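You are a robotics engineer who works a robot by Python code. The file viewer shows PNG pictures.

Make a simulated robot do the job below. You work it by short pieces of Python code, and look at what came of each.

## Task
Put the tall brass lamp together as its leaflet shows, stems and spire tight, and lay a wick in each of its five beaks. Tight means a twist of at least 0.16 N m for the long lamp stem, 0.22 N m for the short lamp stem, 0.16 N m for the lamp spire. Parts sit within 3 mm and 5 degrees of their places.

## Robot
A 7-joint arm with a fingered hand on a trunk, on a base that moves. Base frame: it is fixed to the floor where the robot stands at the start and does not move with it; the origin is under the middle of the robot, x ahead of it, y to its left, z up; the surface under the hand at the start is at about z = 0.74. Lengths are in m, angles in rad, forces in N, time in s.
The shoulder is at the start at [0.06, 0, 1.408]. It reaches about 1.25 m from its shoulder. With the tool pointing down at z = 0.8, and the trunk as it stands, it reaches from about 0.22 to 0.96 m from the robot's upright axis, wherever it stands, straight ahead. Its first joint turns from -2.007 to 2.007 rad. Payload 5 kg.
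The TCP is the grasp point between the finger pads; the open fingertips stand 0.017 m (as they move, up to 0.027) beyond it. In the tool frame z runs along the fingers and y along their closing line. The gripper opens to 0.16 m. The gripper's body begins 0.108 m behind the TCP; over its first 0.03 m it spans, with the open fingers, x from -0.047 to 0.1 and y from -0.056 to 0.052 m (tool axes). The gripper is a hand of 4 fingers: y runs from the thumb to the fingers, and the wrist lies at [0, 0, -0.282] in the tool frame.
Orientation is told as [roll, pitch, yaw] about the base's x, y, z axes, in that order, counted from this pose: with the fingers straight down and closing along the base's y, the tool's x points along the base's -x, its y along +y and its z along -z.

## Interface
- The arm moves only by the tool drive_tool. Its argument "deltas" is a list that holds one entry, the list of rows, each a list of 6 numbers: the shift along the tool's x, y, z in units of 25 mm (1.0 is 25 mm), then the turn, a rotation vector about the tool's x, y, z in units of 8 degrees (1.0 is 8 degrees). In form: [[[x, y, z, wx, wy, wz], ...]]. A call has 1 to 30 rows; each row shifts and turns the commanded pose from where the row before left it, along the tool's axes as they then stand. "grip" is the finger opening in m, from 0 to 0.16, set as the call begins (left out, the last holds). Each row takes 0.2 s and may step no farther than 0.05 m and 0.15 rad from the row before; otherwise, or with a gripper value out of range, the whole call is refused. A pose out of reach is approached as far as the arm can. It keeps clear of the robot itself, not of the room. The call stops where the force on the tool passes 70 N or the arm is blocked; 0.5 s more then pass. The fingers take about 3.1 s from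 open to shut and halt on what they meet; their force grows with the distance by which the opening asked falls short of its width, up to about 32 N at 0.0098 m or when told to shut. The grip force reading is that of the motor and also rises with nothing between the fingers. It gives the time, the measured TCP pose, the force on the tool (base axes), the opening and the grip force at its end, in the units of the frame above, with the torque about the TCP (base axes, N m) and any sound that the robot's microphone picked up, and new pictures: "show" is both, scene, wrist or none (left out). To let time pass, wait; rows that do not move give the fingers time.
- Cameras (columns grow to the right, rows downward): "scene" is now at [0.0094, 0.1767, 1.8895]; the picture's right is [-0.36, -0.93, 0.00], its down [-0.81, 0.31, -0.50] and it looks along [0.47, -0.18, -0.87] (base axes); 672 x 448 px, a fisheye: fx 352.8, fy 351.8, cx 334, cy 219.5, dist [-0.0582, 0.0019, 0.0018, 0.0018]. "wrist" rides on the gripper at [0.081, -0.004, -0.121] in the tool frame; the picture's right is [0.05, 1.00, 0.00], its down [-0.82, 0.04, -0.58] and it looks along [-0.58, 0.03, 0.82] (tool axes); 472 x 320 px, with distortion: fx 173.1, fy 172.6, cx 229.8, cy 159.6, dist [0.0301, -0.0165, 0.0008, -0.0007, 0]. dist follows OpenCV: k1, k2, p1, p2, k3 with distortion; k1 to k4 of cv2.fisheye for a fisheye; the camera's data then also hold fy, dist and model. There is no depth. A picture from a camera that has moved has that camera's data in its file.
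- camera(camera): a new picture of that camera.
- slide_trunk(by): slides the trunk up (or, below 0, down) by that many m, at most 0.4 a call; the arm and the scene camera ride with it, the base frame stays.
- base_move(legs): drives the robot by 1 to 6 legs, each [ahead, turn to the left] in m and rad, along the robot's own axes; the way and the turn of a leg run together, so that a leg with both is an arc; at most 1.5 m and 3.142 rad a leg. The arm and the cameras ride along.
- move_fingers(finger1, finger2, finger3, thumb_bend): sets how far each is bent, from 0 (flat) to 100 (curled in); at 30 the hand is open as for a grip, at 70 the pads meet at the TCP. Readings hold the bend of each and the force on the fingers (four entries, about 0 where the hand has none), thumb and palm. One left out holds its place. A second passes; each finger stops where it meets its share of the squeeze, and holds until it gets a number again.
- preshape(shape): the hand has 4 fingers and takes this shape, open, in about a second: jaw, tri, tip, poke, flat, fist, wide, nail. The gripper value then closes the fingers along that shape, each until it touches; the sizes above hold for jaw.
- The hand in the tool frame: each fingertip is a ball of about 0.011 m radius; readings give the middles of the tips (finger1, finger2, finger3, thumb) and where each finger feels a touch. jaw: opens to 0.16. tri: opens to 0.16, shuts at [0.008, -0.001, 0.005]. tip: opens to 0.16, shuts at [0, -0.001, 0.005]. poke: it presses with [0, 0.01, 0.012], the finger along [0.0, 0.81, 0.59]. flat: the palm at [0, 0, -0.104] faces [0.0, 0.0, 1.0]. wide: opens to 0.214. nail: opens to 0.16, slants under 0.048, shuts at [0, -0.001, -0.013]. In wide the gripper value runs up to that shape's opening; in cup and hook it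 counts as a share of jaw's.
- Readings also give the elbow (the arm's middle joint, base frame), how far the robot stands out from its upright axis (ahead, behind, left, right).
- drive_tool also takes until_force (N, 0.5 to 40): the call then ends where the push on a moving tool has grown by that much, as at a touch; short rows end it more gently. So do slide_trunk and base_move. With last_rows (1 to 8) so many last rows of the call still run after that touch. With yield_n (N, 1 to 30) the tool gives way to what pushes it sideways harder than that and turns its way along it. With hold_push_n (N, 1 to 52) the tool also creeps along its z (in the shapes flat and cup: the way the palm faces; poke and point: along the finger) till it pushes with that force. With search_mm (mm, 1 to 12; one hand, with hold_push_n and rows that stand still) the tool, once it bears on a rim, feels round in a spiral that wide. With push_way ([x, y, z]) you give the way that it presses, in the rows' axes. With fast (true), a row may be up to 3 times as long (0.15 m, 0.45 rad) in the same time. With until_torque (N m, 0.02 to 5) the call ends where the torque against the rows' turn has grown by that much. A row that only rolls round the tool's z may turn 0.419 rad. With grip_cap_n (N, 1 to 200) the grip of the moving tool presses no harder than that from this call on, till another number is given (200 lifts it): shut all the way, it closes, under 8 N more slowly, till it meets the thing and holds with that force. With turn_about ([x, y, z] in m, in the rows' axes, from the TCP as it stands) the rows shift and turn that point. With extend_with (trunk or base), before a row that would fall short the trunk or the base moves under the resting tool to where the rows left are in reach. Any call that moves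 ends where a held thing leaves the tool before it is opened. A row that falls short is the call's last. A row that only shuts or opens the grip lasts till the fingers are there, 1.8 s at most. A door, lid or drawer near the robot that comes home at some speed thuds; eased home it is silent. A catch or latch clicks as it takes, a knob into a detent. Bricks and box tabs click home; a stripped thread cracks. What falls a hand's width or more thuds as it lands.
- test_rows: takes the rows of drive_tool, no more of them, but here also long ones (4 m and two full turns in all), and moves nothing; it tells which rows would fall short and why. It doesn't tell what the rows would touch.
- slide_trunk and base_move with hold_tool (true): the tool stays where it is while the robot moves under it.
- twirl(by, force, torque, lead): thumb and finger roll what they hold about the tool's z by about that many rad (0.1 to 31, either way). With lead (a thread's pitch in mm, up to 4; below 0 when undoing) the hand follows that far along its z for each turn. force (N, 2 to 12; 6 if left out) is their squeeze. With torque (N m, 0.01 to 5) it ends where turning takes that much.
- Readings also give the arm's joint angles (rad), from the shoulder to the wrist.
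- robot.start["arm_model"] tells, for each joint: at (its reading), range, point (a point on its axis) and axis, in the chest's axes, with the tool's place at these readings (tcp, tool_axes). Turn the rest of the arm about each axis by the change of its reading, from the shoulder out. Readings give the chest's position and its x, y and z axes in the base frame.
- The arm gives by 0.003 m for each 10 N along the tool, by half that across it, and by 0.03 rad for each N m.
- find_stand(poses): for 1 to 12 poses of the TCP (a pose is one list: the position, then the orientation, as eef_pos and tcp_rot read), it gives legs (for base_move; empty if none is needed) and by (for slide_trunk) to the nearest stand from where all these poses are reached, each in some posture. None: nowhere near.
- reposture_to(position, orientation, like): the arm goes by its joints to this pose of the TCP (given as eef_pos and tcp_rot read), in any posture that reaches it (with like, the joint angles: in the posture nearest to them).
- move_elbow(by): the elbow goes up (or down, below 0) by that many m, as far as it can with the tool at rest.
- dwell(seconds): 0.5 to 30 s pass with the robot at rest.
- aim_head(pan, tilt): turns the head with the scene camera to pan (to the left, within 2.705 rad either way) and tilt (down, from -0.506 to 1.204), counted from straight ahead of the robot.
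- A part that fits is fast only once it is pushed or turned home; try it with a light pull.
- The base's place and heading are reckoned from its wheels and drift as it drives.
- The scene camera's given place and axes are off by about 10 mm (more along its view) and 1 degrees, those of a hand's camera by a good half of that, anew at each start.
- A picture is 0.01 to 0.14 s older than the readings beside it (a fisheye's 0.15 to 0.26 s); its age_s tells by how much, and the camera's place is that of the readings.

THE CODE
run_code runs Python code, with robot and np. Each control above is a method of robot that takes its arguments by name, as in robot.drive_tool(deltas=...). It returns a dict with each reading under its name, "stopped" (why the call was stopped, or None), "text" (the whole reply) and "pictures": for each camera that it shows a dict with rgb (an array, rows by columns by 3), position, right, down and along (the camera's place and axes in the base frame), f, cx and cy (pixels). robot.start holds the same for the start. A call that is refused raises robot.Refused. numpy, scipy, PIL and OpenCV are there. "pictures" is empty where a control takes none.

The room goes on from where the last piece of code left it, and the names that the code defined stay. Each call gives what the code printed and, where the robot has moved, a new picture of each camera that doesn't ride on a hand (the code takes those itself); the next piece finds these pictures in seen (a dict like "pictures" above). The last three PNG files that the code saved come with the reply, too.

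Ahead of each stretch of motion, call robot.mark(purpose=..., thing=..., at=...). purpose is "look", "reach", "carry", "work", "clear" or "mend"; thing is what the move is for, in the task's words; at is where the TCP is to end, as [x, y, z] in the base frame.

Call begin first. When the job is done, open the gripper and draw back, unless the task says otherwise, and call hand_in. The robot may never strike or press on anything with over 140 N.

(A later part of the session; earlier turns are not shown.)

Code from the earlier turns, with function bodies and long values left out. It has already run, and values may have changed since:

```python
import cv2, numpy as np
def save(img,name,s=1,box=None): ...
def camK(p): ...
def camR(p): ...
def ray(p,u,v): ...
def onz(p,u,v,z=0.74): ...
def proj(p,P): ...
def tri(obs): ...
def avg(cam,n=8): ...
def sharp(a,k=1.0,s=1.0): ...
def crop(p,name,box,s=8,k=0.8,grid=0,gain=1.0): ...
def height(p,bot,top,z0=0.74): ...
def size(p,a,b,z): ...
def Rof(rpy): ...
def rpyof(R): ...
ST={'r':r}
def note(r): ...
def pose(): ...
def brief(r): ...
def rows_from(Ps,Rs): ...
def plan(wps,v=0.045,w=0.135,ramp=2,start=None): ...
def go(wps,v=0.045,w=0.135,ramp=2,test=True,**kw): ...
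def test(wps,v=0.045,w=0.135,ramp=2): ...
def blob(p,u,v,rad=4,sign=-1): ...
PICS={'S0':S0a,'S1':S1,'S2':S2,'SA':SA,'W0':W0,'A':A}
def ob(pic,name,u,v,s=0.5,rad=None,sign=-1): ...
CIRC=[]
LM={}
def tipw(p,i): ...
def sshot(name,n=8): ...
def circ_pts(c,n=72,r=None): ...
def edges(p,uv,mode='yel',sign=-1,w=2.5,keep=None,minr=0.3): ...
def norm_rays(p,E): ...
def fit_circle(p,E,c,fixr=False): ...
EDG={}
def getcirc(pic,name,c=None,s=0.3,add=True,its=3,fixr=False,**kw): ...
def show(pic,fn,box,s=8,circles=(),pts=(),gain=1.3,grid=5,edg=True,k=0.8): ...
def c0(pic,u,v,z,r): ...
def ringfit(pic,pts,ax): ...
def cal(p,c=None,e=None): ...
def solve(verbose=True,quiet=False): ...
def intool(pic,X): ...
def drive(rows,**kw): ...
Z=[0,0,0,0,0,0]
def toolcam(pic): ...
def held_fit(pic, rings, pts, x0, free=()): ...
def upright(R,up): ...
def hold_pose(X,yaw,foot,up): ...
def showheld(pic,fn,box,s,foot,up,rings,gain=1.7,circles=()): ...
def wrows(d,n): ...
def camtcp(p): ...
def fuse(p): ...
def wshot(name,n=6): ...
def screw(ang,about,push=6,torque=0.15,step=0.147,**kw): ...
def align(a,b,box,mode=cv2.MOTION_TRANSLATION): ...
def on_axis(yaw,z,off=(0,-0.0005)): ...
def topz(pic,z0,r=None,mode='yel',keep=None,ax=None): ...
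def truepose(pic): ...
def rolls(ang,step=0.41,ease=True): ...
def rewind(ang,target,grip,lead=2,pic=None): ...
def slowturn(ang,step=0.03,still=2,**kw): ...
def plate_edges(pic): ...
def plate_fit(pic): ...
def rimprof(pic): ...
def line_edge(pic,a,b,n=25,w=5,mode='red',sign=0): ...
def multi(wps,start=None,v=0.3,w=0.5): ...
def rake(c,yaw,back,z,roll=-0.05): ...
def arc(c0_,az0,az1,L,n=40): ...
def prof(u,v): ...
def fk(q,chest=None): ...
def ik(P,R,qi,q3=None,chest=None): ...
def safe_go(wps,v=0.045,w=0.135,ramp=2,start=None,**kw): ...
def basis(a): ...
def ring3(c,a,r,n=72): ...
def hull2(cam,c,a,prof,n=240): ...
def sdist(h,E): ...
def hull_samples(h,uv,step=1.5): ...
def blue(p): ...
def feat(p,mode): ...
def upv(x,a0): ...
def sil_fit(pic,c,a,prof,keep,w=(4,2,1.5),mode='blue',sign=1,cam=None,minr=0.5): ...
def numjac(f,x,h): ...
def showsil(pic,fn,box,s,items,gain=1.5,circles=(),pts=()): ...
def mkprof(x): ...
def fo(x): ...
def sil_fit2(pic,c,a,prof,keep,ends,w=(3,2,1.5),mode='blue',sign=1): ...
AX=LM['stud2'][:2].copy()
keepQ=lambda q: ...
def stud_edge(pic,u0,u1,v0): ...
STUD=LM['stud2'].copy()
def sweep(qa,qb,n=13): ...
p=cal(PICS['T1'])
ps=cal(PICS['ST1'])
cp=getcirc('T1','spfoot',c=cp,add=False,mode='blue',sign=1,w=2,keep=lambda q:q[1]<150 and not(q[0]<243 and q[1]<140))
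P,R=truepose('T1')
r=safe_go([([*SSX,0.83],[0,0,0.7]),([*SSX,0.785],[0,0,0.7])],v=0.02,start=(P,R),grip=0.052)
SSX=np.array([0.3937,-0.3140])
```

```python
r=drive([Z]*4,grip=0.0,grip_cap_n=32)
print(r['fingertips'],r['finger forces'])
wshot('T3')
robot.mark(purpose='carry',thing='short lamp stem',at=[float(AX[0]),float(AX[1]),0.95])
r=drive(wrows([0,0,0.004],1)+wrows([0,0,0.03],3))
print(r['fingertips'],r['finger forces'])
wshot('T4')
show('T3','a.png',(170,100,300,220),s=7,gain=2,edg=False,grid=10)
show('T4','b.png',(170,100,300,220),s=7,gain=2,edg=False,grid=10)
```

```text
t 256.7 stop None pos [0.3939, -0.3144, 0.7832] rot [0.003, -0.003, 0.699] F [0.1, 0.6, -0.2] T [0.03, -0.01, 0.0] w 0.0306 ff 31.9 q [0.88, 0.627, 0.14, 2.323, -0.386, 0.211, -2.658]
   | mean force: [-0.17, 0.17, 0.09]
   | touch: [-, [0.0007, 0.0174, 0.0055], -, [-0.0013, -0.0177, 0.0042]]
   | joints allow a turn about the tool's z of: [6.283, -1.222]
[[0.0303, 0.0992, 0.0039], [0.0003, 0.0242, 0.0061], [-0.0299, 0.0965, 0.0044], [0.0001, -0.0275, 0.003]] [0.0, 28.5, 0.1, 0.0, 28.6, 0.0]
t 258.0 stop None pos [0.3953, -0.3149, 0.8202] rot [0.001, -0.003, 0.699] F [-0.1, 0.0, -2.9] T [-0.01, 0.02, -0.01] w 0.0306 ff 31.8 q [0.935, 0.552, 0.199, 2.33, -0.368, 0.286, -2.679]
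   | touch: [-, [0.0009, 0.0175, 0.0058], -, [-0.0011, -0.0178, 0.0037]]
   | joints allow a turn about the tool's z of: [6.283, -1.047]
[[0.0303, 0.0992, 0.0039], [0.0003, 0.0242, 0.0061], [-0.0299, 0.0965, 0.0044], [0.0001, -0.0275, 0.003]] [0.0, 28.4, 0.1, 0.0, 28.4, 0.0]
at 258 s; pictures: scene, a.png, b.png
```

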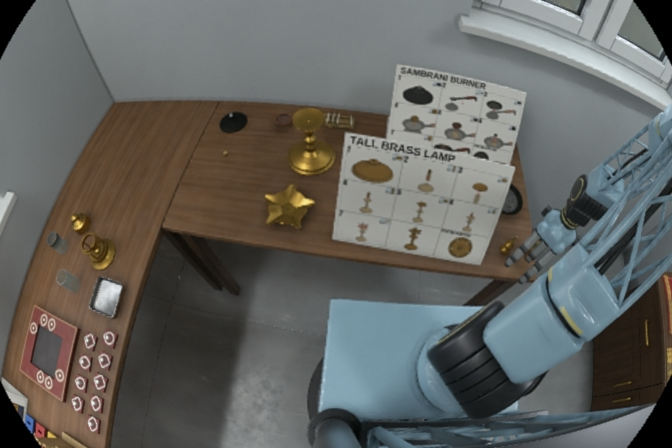

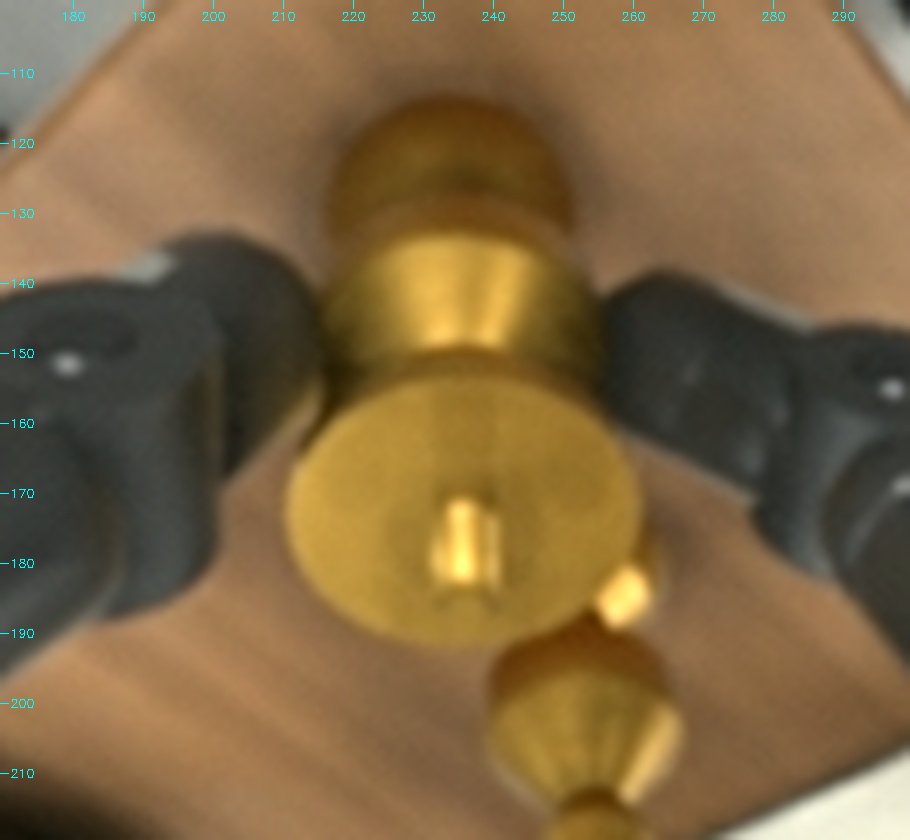

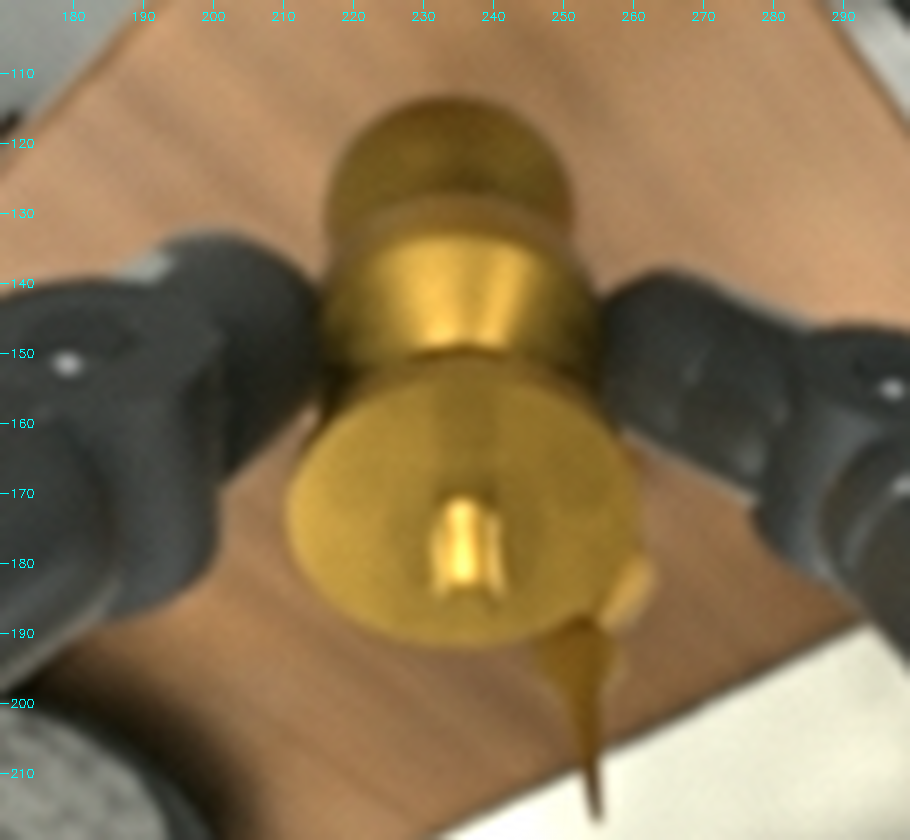

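```python
wpB=[([0.40,-0.28,0.99],[0,0,0.9]),([0.47,-0.05,1.10],[0,0,1.5]),([0.62,0.26,1.10],[0,0,2.35]),([0.695,0.345,1.04],[0,0,2.7]),([*AX,0.968],[0,0,2.8])]
rows,Y=plan(wpB,v=0.046,w=0.14); print(len(rows))
t=robot.test_rows(deltas=[rows]); print(t['text'])
q=np.array(ST['r']['joint angles'])
if t['text'].startswith('every row') and len(rows)<=30:
    r=drive(rows); wshot('T5'); save(PICS['T5']['rgb'],'a.png',3)
```

```text
24
would fall short: row 24 (row 24: joint 7 at its end (1 is at the shoulder); short by 0.014 m and 0.017 rad; another posture of the arm reaches the last pose; with extend_with the robot looks for a place from which the rows are in reach)
fingertips at the last pose, as now bent (base frame): [[0.696, 0.248, 0.959], [0.693, 0.327, 0.957], [0.64, 0.269, 0.96], [0.71, 0.375, 0.96]]
at 258 s; pictures: scene
```

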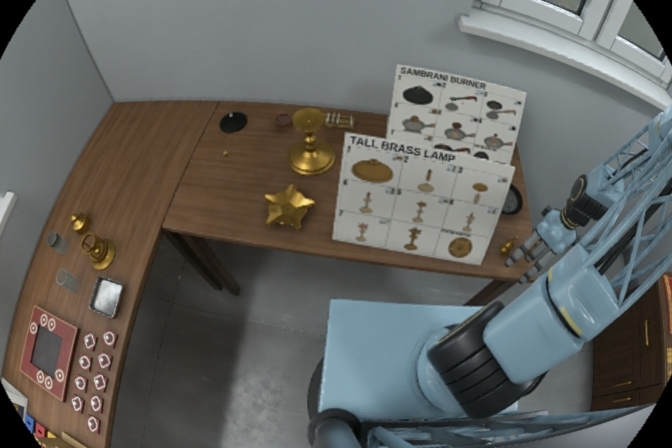

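```python
print([j['range'] for j in robot.start['arm_model']['joints']] if 'joints' in robot.start['arm_model'] else robot.start['arm_model'])
wpB=[([0.40,-0.28,0.99],[0,0,0.9]),([0.47,-0.05,1.10],[0,0,1.45]),([0.62,0.26,1.10],[0,0,2.15]),([0.695,0.345,1.04],[0,0,2.42]),([*AX,0.968],[0,0,2.5])]
r=safe_go(wpB,v=0.046,w=0.14)
if r: wshot('T5'); save(PICS['T5']['rgb'],'a.png',3)
```

```text
{'at': [0.48014, 0.76044, 0.08081, 2.08218, -0.18605, 0.30561, -1.81444], 'range': [[-1.95477, 1.95477], [-0.31416, 2.70526], [-2.56563, 2.56563], [0.03491, 2.56563], [-2.86234, 2.86234], [-2.00713, 2.00713], [-3.00197, 3.00197]], 'point': [[0.0599, 0.0001, -0.0999], [0.0599, 0.0001, 0.0001], [0.1514, -0.0476, 0.1086], [0.3943, -0.1701, 0.3321], [0.4747, -0.1984, 0.2043], [0.5663, -0.2212, -0.0945], [0.5663, -0.2212, -0.1645]], 'axis': [[0.0001, 0.0, -1.0], [0.4618, 0.887, 0.0], [0.6113, -0.3183, 0.7246], [0.4084, 0.9111, 0.0557], [0.2921, -0.0727, -0.9536], [0.2413, 0.9704, 0.0], [0.0001, -0.0001, -1.0]], 'slides': [False, False, False, False, False, False, False], 'tcp': [0.5663, -0.2212, -0.3763], 'tool_axes': [[-1.0, 0.0, -0.0001], [0.0, 1.0, -0.0001], [0.0001, -0.0001, -1.0]]}
t 266.1 stop None pos [0.7029, 0.3492, 0.9654] rot [0.005, -0.003, 2.5] F [0.4, 0.4, -3.5] T [0.01, -0.02, -0.03] w 0.0302 ff 32.1 q [0.201, 1.042, 1.206, 1.566, -1.005, 1.265, -2.896]
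   | touch: [-, [-0.0009, 0.0168, 0.0056], -, [-0.0014, -0.0188, 0.0042]]
   | joints allow a turn about the tool's z of: [6.283, -0.175]
at 266 s; pictures: scene, a.png
```

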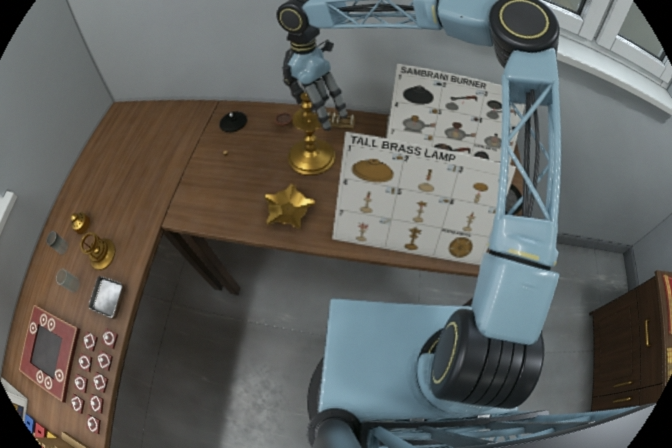

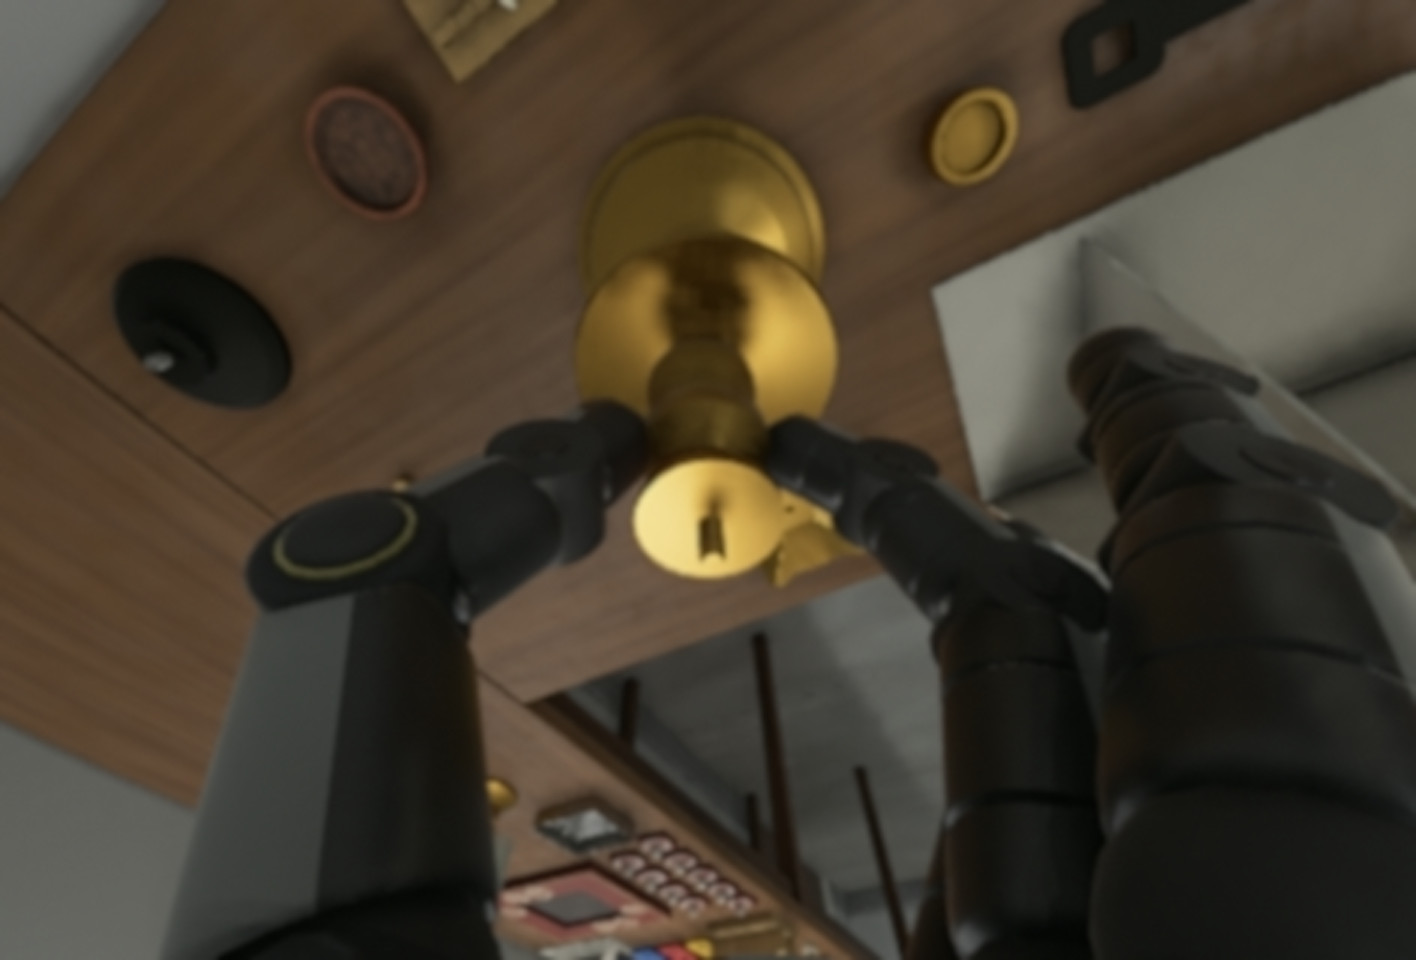

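```python
print(ST['r']['elbow'])
def held_edges(pic,foot,up,s,r,mode='yel',sign=-1,w=2.5,keep=None):
    q=toolcam(pic); uv=proj(q,ring3(foot+s*up,up,r,72)); return edges(q,uv,mode=mode,sign=sign,w=w,keep=keep)
foot=np.array([-0.0003,-0.0002,0.0435]); up=np.array([0,0,-1.])
for pic in ['T4','T5']:
    Et=held_edges(pic,foot,up,0.0705,0.0167,mode='gray' if pic=='T5' else 'yel',w=3,keep=lambda q:q[1]>158 and (pic=='T5' and not(q[0]>255 and q[1]>162) or pic=='T4' and not(q[0]>245 and q[1]>176)))
    Ef=held_edges(pic,foot,up,0.002,0.018,mode='gray' if pic=='T5' else 'blue',sign=1,w=2.5,keep=lambda q:q[1]<131 and (pic=='T4' or abs(q[0]-234)>9))
    EDG[pic,'t']=Et;EDG[pic,'f']=Ef
    f_,u_=held_fit(pic,[(0.0705,0.0167,Et),(0.002,0.018,Ef)],[],[*foot,0,0],free=(1,))
    showheld(pic,pic+'.png',(185,70,290,200),8,f_,u_,[(0.0705,0.0167),(0.002,0.018)],gain=2,circles=[[*AX,0.909,0.0466],LM['brim2']] if pic=='T5' else [])
```

```text
[0.4982, -0.0471, 1.3675]
foot [-0.0007 -0.0005  0.043 ] up [ 0.0155  0.0097 -0.9998] tilt deg [0.8866 0.5549] r [0.0176] rms 0.17
foot [ 0.0004 -0.001   0.0425] up [ 0.0041  0.0186 -0.9998] tilt deg [0.2341 1.0649] r [0.0174] rms 0.15
at 266 s; pictures: T4.png, T5.png
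```

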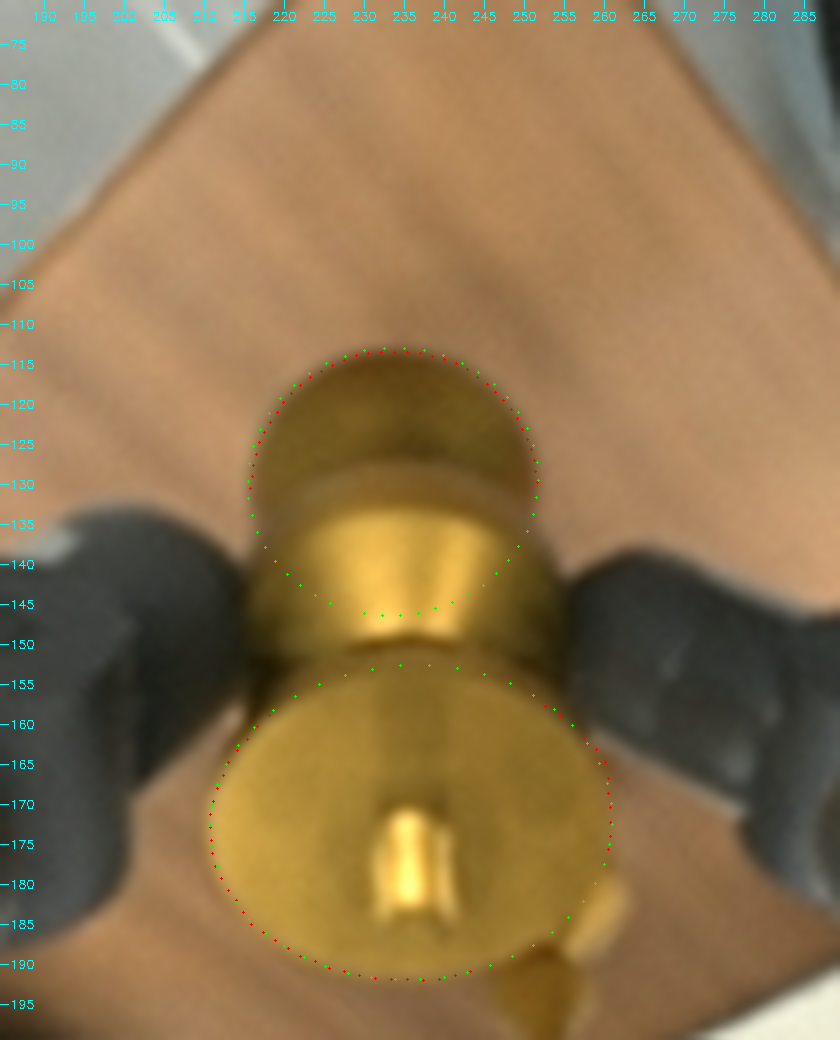

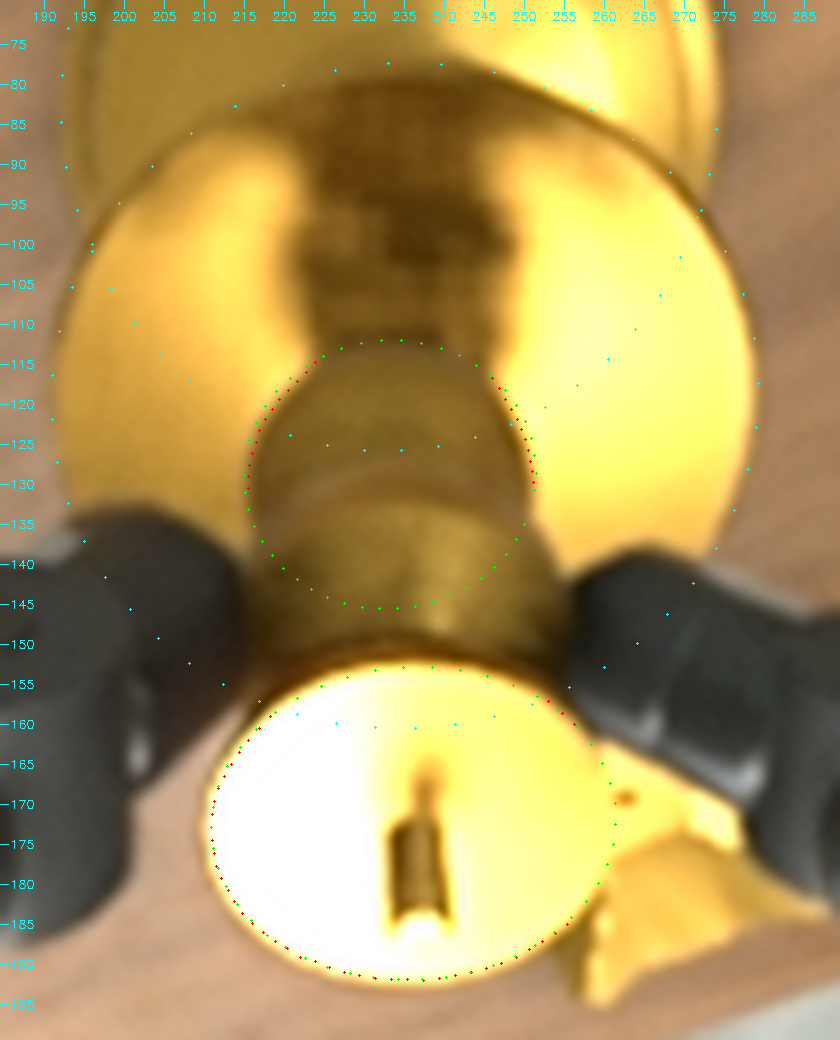

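```python
print(LM['brim2'],LM['stud2'],STUD)
cb=getcirc('T5','brim2',add=True,mode='yel',w=2.5,keep=lambda q:q[1]<84)
cpl=getcirc('T5','prim2',c=[*AX,0.909,0.0466],add=False,mode='yel',w=2,keep=lambda q:q[1]>97 and q[1]<131)
sshot('ST5',8)
print('before',intool('T5',LM['stud2']))
solve(verbose=False,quiet=True)
print(PICS['T5']['e'],LM['brim2'],LM['stud2'])
print('after',intool('T5',LM['stud2']))
cpl=getcirc('T5','prim2',c=[*AX,0.909,0.0466],add=False,mode='yel',w=2,keep=lambda q:q[1]>97 and q[1]<131)
show('T5','a.png',(185,30,290,165),s=8,gain=1.5,circles=[[*AX,0.909,0.0466],LM['brim2']],edg=True)
show('ST5','b.png',(280,70,345,185),s=9,gain=1.2,circles=[[*AX,0.909,0.0466],LM['brim2']],pts=[LM['stud2']])
```

```text
[0.7001 0.3494 0.7423 0.075 ] [0.7003 0.3493 0.9074] [0.7003 0.3493 0.9074]
T5 brim2 [0.6993 0.3497 0.7423 0.0754] 34
T5 prim2 [0.7007 0.3495 0.909  0.0458] 20
before [-0.0013  0.0011  0.0578]
scene [-0.0044  0.0113  0.0019 -0.0127  0.007   0.0015]
wrist [-0.0046  0.0027  0.0074  0.0056  0.0007 -0.0136] +- [0.0004 0.0005 0.0007 0.0016 0.0014 0.0017]
zt 0.7403 0.0006 cost 94.3
[ 0.0002 -0.     -0.0001 -0.     -0.0002  0.    ] [0.6999 0.3494 0.7425 0.075 ] [0.7002 0.3494 0.9074]
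after [-0.0015  0.0012  0.0578]
T5 prim2 [0.7008 0.3495 0.909  0.0458] 20
at 266 s; pictures: a.png, b.png
```

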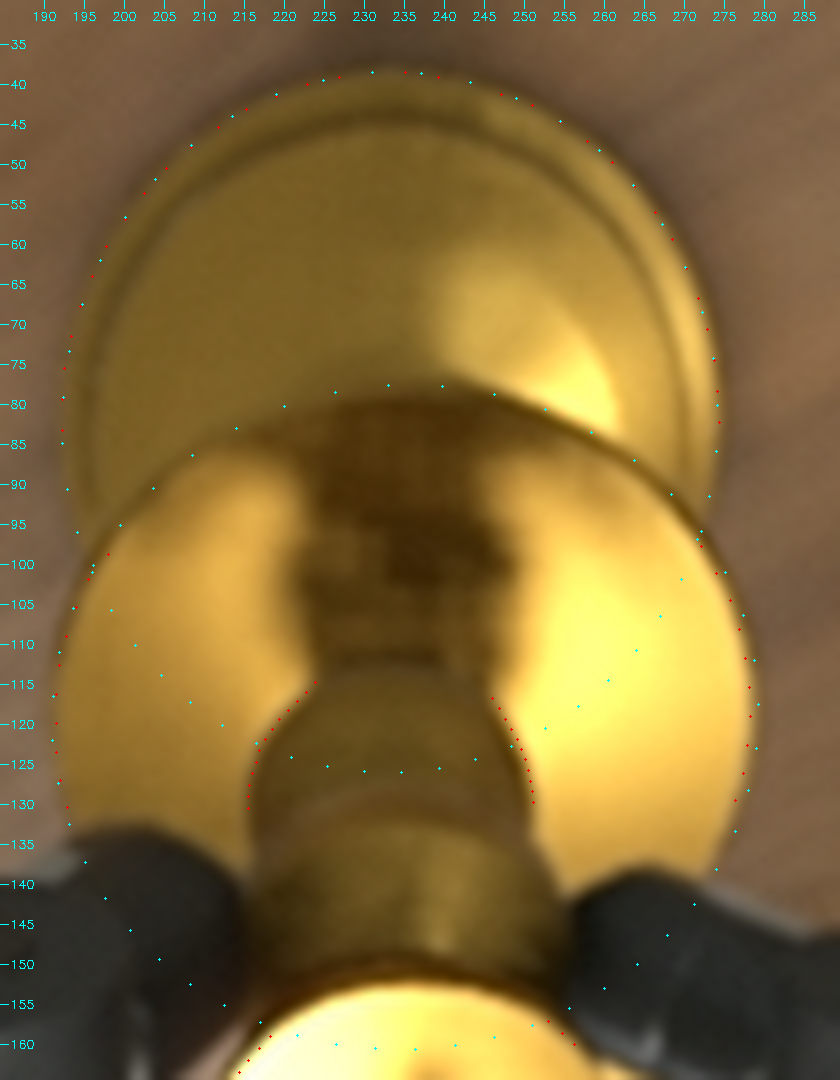

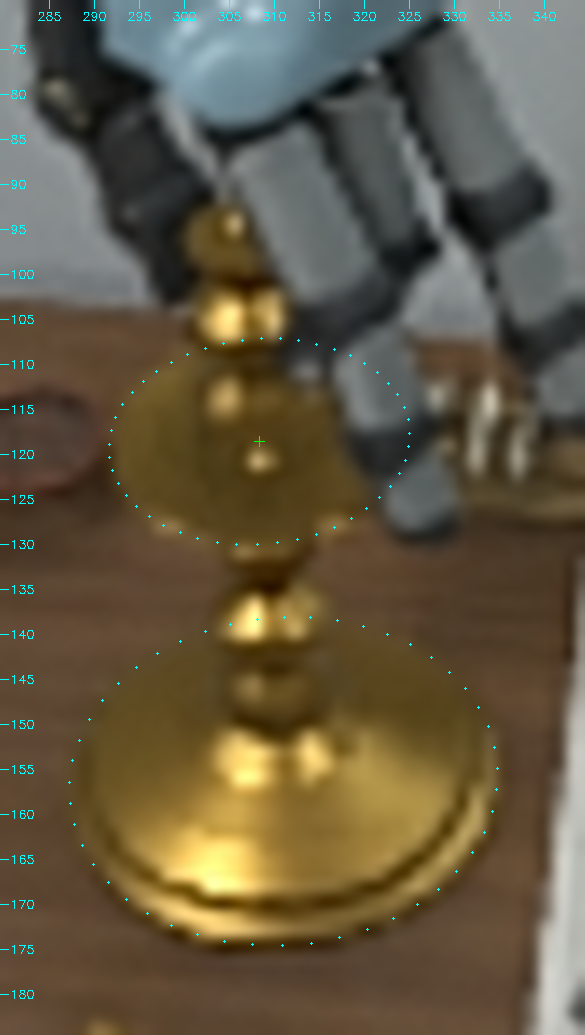

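```python
footS=np.array([-0.0002,-0.0009,0.043]); upS=np.array([0.007,0.016,-1.]); upS/=np.linalg.norm(upS)
AX=LM['stud2'][:2].copy()
P,R=truepose('T5')
Pt,Et=hold_pose([*AX,0.9115],2.5,footS,upS); print(P,Pt,Et)
Rt=Rof(Et)
Ps=[P,P+(Pt-P)*[.7,.7,.4],Pt,Pt]+[Pt-[0,0,0.0015*k] for k in range(1,10)]
Rs=[R,Rt]+[Rt]*(len(Ps)-2)
robot.mark(purpose='carry',thing='short lamp stem',at=[*map(float,AX),0.948])
r=drive(rows_from(Ps,Rs),until_force=2.5)
wshot('T6'); P,R=truepose('T6'); print('foot',P+R@footS)
showheld('T6','a.png',(175,70,295,200),8,footS,upS,[(0.0705,0.0167),(0.002,0.0176)],gain=1.6,circles=[[*AX,0.909,0.0466],LM['brim2']])
```

```text
[0.7024 0.3495 0.9652] [0.7    0.3493 0.9545] [0.016  0.007  2.5001]
t 268.1 stop stopped in row 7: the force on the tool changed by as much as was asked; the commanded pose now lies on the row's line, as far along as the tool got pos [0.7, 0.3479, 0.9482] rot [0.018, 0.007, 2.498] F [2.6, -0.6, -5.3] T [-0.03, 0.01, 0.02] w 0.0302 ff 32.1 q [0.188, 1.049, 1.185, 1.574, -1.019, 1.255, -2.882]
   | touch: [-, [-0.0002, 0.0171, 0.0063], -, [-0.0015, -0.0186, 0.0039]]
   | joints allow a turn about the tool's z of: [6.283, -0.175]
   | stopped in row 7: the force on the tool changed by as much as was asked; the commanded pose now lies on the row's line, as far along as the tool got
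foot [0.6997 0.3491 0.9057]
at 268 s; pictures: scene, a.png
```

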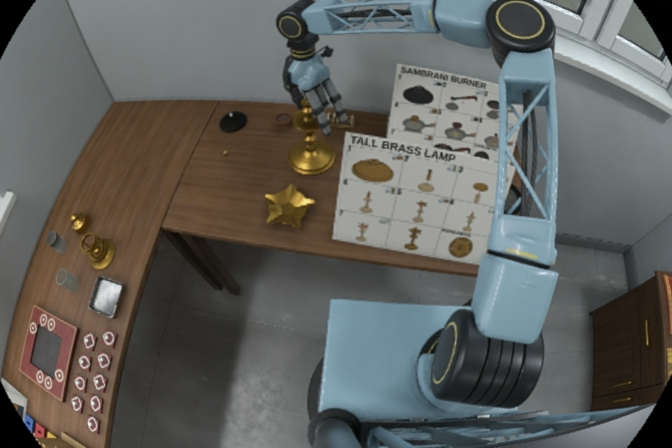

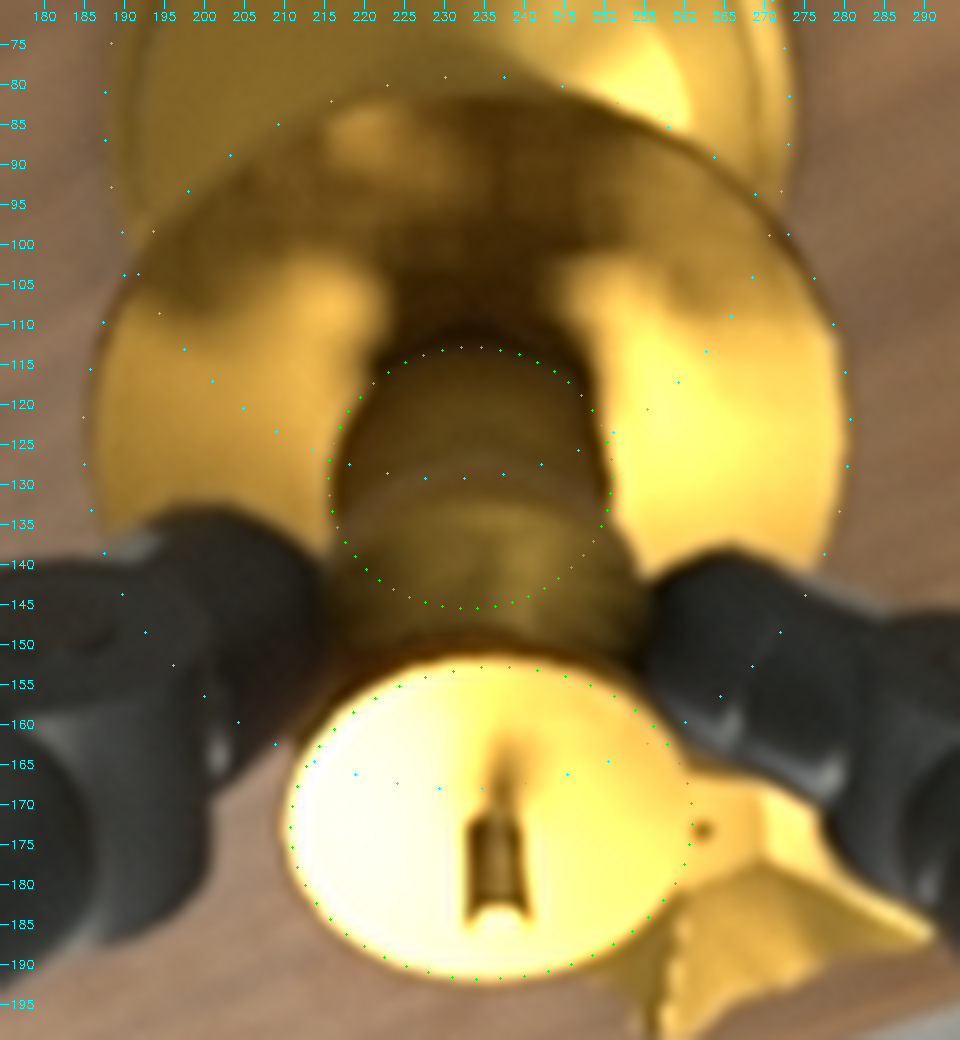

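```python
robot.mark(purpose='work',thing='short lamp stem',at=[*map(float,AX),0.947])
r=screw(4.4,footS,push=2,torque=0.15)
wshot('T7'); P,R=truepose('T7'); print('foot',P+R@footS)
showheld('T7','a.png',(175,70,295,200),8,footS,upS,[(0.0705,0.0167),(0.002,0.0176)],gain=1.6,circles=[[*AX,0.909,0.0466],LM['brim2']])
```

```text
t 274.6 stop None pos [0.701, 0.3489, 0.9484] rot [0.023, 0.011, -1.903] F [3.0, -1.1, -3.0] T [-0.04, -0.04, 0.04] w 0.0302 ff 32.3 q [-0.374, 0.67, 0.185, 1.607, -0.166, 0.855, 0.956]
   | touch: [-, [-0.0001, 0.0179, 0.006], -, [-0.0002, -0.0184, 0.0039]]
   | joints allow a turn about the tool's z of: [2.967, -4.538]
foot [0.7006 0.3501 0.905 ]
at 275 s; pictures: scene, a.png
```

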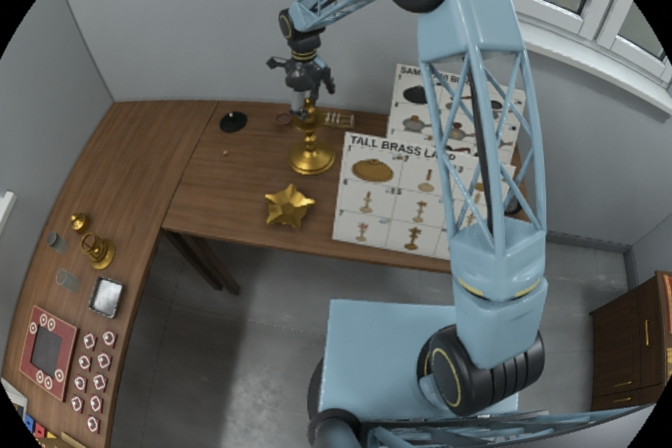

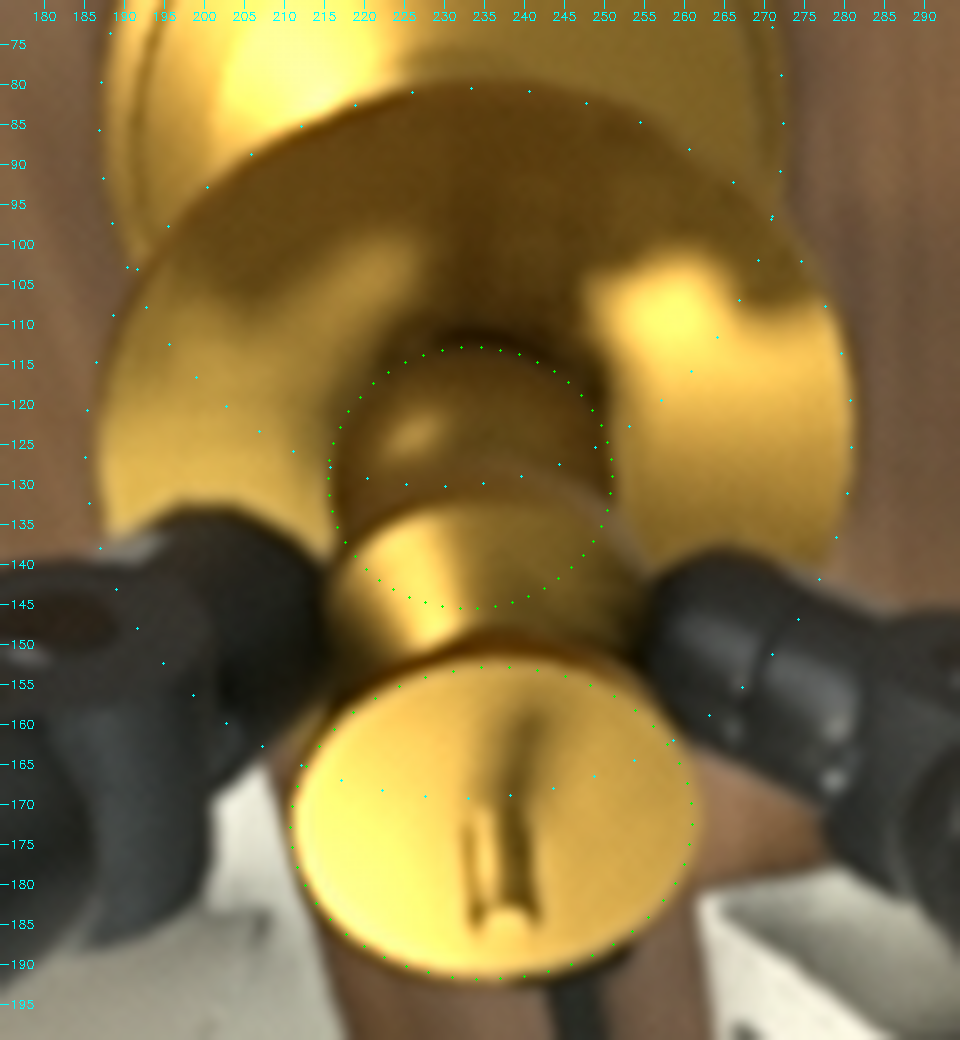

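```python
r=screw(1.8,footS,push=4.5,torque=0.15)
r=drive(wrows([0,0,0.003],3)+[Z]*1,until_force=7)
wshot('T8'); P,R=truepose('T8'); print('foot',P+R@footS, P)
showheld('T8','a.png',(175,70,295,200),8,footS,upS,[(0.0705,0.0167),(0.002,0.0176)],gain=1.6,circles=[[*AX,0.909,0.0466],LM['brim2']])
```

```text
t 277.7 stop None pos [0.7011, 0.3489, 0.9479] rot [0.023, 0.011, 2.581] F [4.1, -2.7, 1.8] T [0.0, 0.0, 0.06] w 0.0302 ff 31.8 q [-0.695, 0.698, -0.276, 1.573, 0.197, 0.913, 2.489]
   | touch: [-, [-0.0002, 0.0177, 0.0056], -, [-0.0002, -0.0183, 0.0047]]
   | joints allow a turn about the tool's z of: [1.047, -6.283]
t 278.6 stop None pos [0.701, 0.3488, 0.9482] rot [0.025, 0.011, 2.579] F [6.5, -2.3, -4.6] T [0.0, 0.03, 0.01] w 0.0301 ff 32.3 q [-0.696, 0.696, -0.278, 1.574, 0.197, 0.915, 2.492]
   | touch: [-, [-0.0004, 0.018, 0.0062], -, [-0.0002, -0.0171, 0.0037]]
   | joints allow a turn about the tool's z of: [1.047, -6.283]
foot [0.7009 0.3487 0.9052] [0.7007 0.349  0.9482]
at 279 s; pictures: scene, a.png
```

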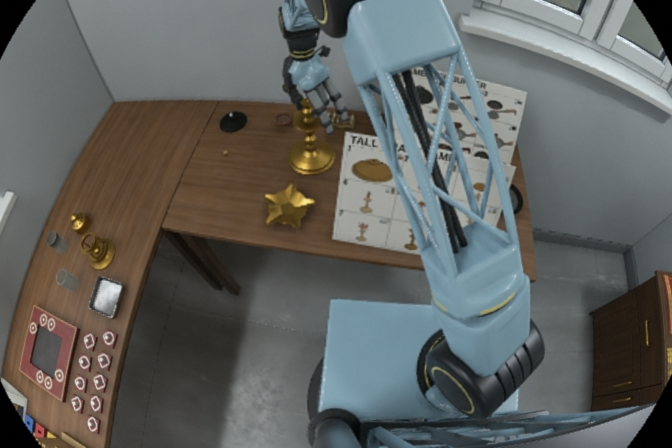

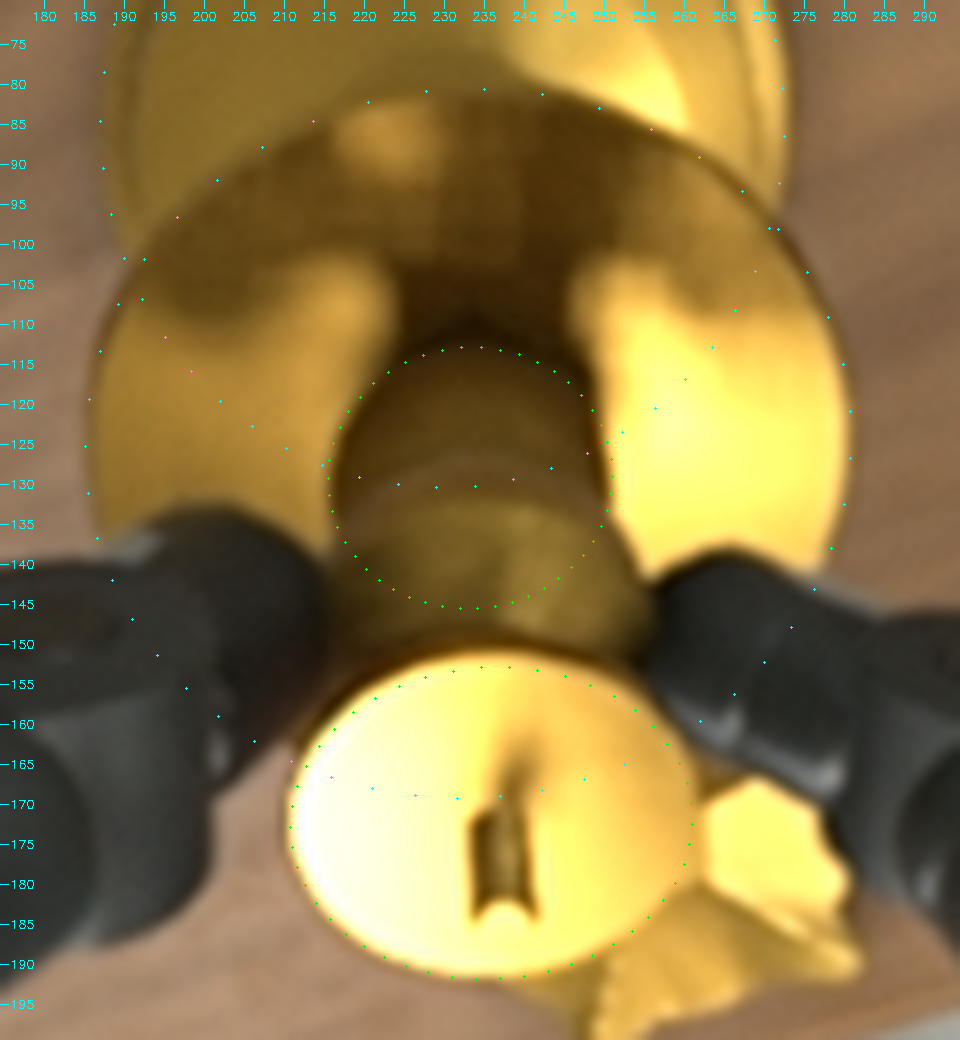

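```python
for pic in ['T6','T7','T8']:
    getcirc(pic,'brim2',add=True,mode='yel',w=2.5,keep=lambda q:q[1]<92)
    LM.setdefault('prim2',np.r_[AX,0.909,0.0463])
    getcirc(pic,'prim2',add=True,mode='blue',sign=1,w=2,keep=lambda q:q[1]>103 and q[1]<133)
solve(verbose=False,quiet=True); print(LM['brim2'],LM['prim2'])
for pic in ['T6','T7','T8']:
    c1,c2=topz(pic,0.976,mode='gray',keep=lambda q:(q[0]<258 or q[1]<163) if pic!='T7' else True)
    print(pic,truepose(pic)[0],rpyof(truepose(pic)[1]),c1,c2,intool(pic,c1))
show('T8','a.png',(175,70,295,200),8,gain=1.3)
```

```text
T6 brim2 [0.6989 0.3492 0.7425 0.0751] 37
T6 prim2 [0.6992 0.3492 0.909  0.0475] 13
T7 brim2 [0.701  0.349  0.7425 0.0752] 37
T7 prim2 [0.6987 0.3489 0.909  0.0458] 14
T8 brim2 [0.7    0.3487 0.7425 0.0753] 36
T8 prim2 [0.7011 0.3485 0.909  0.047 ] 11
scene [-0.004   0.0115  0.0014 -0.0124  0.0069  0.0007]
wrist [-0.0036  0.0028  0.0073  0.0059 -0.0022 -0.0161] +- [0.0004 0.0005 0.0007 0.0015 0.0014 0.0017]
zt 0.7403 0.0006 cost 133.6
[0.7    0.3494 0.7428 0.0751] [0.6997 0.3482 0.9089 0.0469]
T6 [0.6996 0.3489 0.9478] [0.0167 0.0075 2.4967] [0.7005 0.3477 0.9762] [0.6995 0.3482 0.9749] [ 0.0016  0.0009 -0.0284]
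T7 [0.7012 0.3504 0.9499] [ 0.0203  0.0088 -1.9024] [0.7024 0.3512 0.9782] [0.702  0.349  0.9754] [ 0.0014  0.0014 -0.0282]
T8 [0.6998 0.349  0.9477] [0.0227 0.0117 2.579 ] [0.7005 0.3478 0.9757] [0.6997 0.3482 0.9745] [ 0.0016  0.0012 -0.028 ]
at 279 s; pictures: a.png
```

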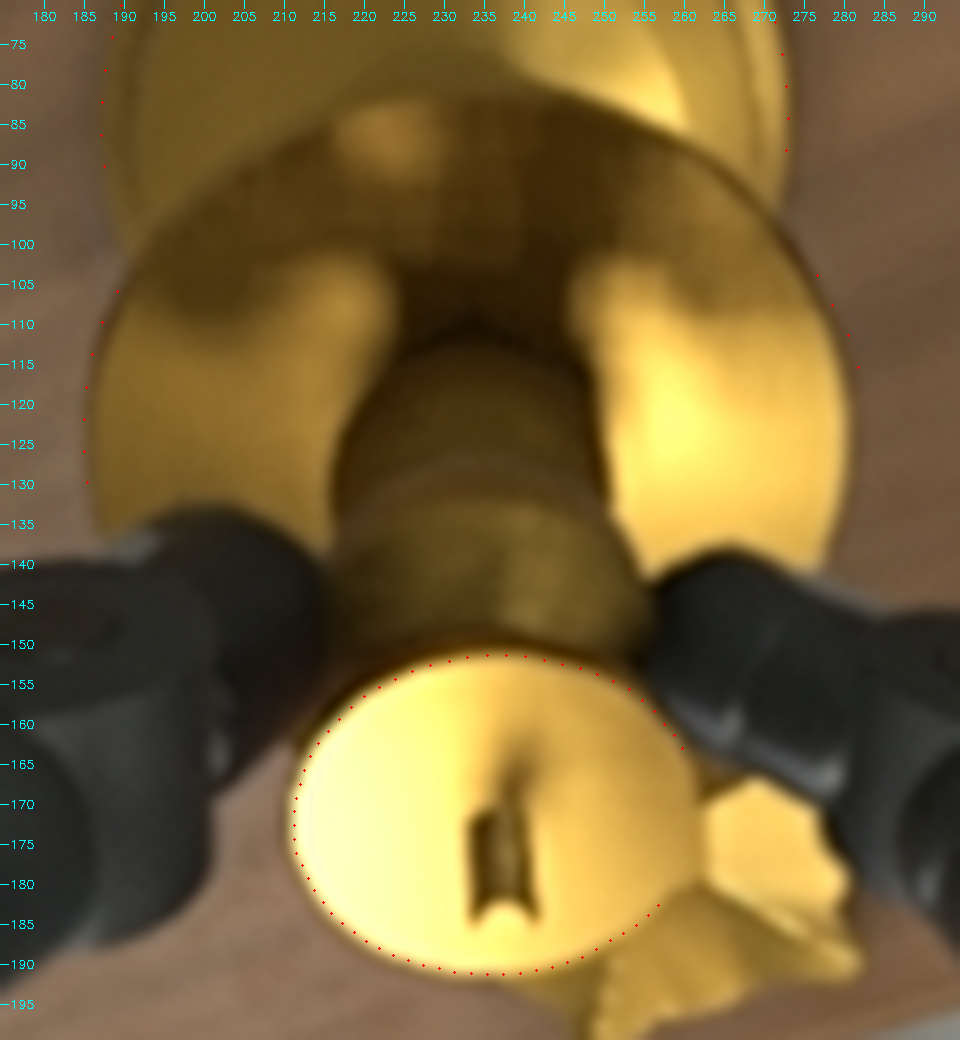

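```python
CIRC[:]=[x for x in CIRC if x[1]!='prim2' and x[0] not in('T6','T7','T8')]
for pic in ['T6','T7','T8']: fuse(PICS[pic])
solve(verbose=False,quiet=True); print(LM['brim2'],LM['stud2'])
r=drive(wrows([0.0014,-0.0005,0.0012],2)+[Z]*3)
wshot('T9'); print(truepose('T9')[0], topz('T9',0.976,mode='gray',keep=lambda q:(q[0]<258 or q[1]<163)))
```

```text
scene [-0.0044  0.0113  0.0019 -0.0127  0.007   0.0015]
wrist [-0.0046  0.0027  0.0074  0.0056  0.0007 -0.0136] +- [0.0004 0.0005 0.0007 0.0016 0.0014 0.0017]
zt 0.7403 0.0006 cost 94.3
[0.6999 0.3494 0.7425 0.075 ] [0.7002 0.3494 0.9074]
t 279.7 stop None pos [0.7013, 0.3489, 0.9483] rot [0.025, 0.009, 2.581] F [0.1, -1.4, -6.7] T [-0.03, 0.02, 0.01] w 0.0301 ff 32.0 q [-0.695, 0.698, -0.276, 1.571, 0.197, 0.918, 2.489]
   | mean force: [0.95, -1.86, -6.8]
   | touch: [-, [-0.0004, 0.019, 0.0056], -, [0.0, -0.0182, 0.0038]]
   | joints allow a turn about the tool's z of: [1.047, -6.283]
[0.7007 0.3498 0.9486] (array([0.7017, 0.3492, 0.9765]), array([0.7004, 0.3498, 0.9747]))
at 280 s; pictures: scene
```

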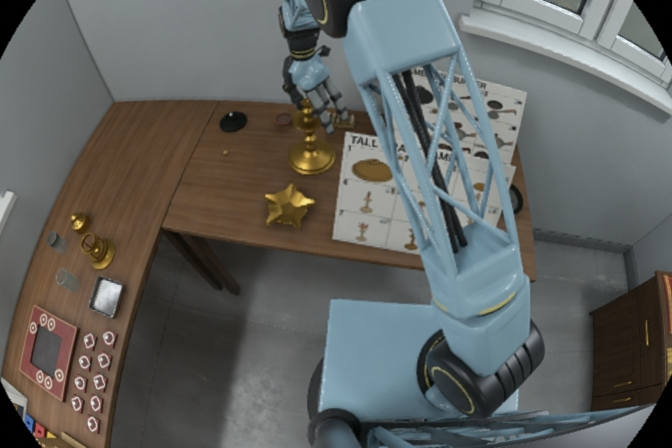

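```python
def stroke(zt,name,ang=5.0,back=5.0,open_=0.046,pic=None,torque=0.15,xy=None):
    xy=AX if xy is None else xy
    r=rewind(back,[*xy,zt],open_,pic=pic)
    r=drive([Z]*3,grip=0.0)
    r=drive(rolls(ang),until_torque=torque)
    wshot(name); return r
robot.mark(purpose='work',thing='short lamp stem',at=[*map(float,AX),0.9465])
r=stroke(0.9468,'U1',back=5.25,pic='T9')
print(truepose('U1')[0], topz('U1',0.974,mode='gray',keep=lambda q:(q[0]<258 or q[1]<163)))
show('U1','a.png',(175,70,295,200),8,gain=1.3,circles=[LM['brim2'],[*AX,0.909,0.0466]])
```

```text
t 285.7 stop None pos [0.6993, 0.3494, 0.9476] rot [-0.002, 0.005, 1.551] F [0.2, -0.5, 0.4] T [0.01, 0.0, -0.02] w 0.0473 ff 0.1 q [0.094, 0.894, 0.942, 1.588, -0.798, 1.084, -2.058]
   | joints allow a turn about the tool's z of: [6.283, -1.047]
t 287.6 stop None pos [0.6993, 0.349, 0.9476] rot [0.0, 0.004, 1.55] F [-1.2, -0.9, 0.1] T [-0.01, 0.03, 0.02] w 0.0316 ff 31.4 q [0.094, 0.895, 0.942, 1.587, -0.798, 1.084, -2.058]
   | mean force: [-0.3, 0.1, 0.32]
   | touch: [-, [-0.0004, 0.0164, 0.0049], -, [0.0008, -0.019, 0.0036]]
   | joints allow a turn about the tool's z of: [6.283, -1.047]
t 290.9 stop None pos [0.6997, 0.3489, 0.9474] rot [0.005, 0.001, 2.827] F [0.9, -3.2, -0.1] T [-0.07, 0.03, 0.07] w 0.0309 ff 32.4 q [-0.642, 0.686, -0.206, 1.585, 0.162, 0.892, 2.264]
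   | touch: [-, [0.0002, 0.0162, 0.0057], -, [0.0001, -0.0182, 0.0036]]
   | joints allow a turn about the tool's z of: [1.396, -6.109]
[0.7    0.3491 0.947 ] (array([0.7015, 0.3492, 0.9748]), array([0.7002, 0.3495, 0.9732]))
at 291 s; pictures: scene, a.png
```

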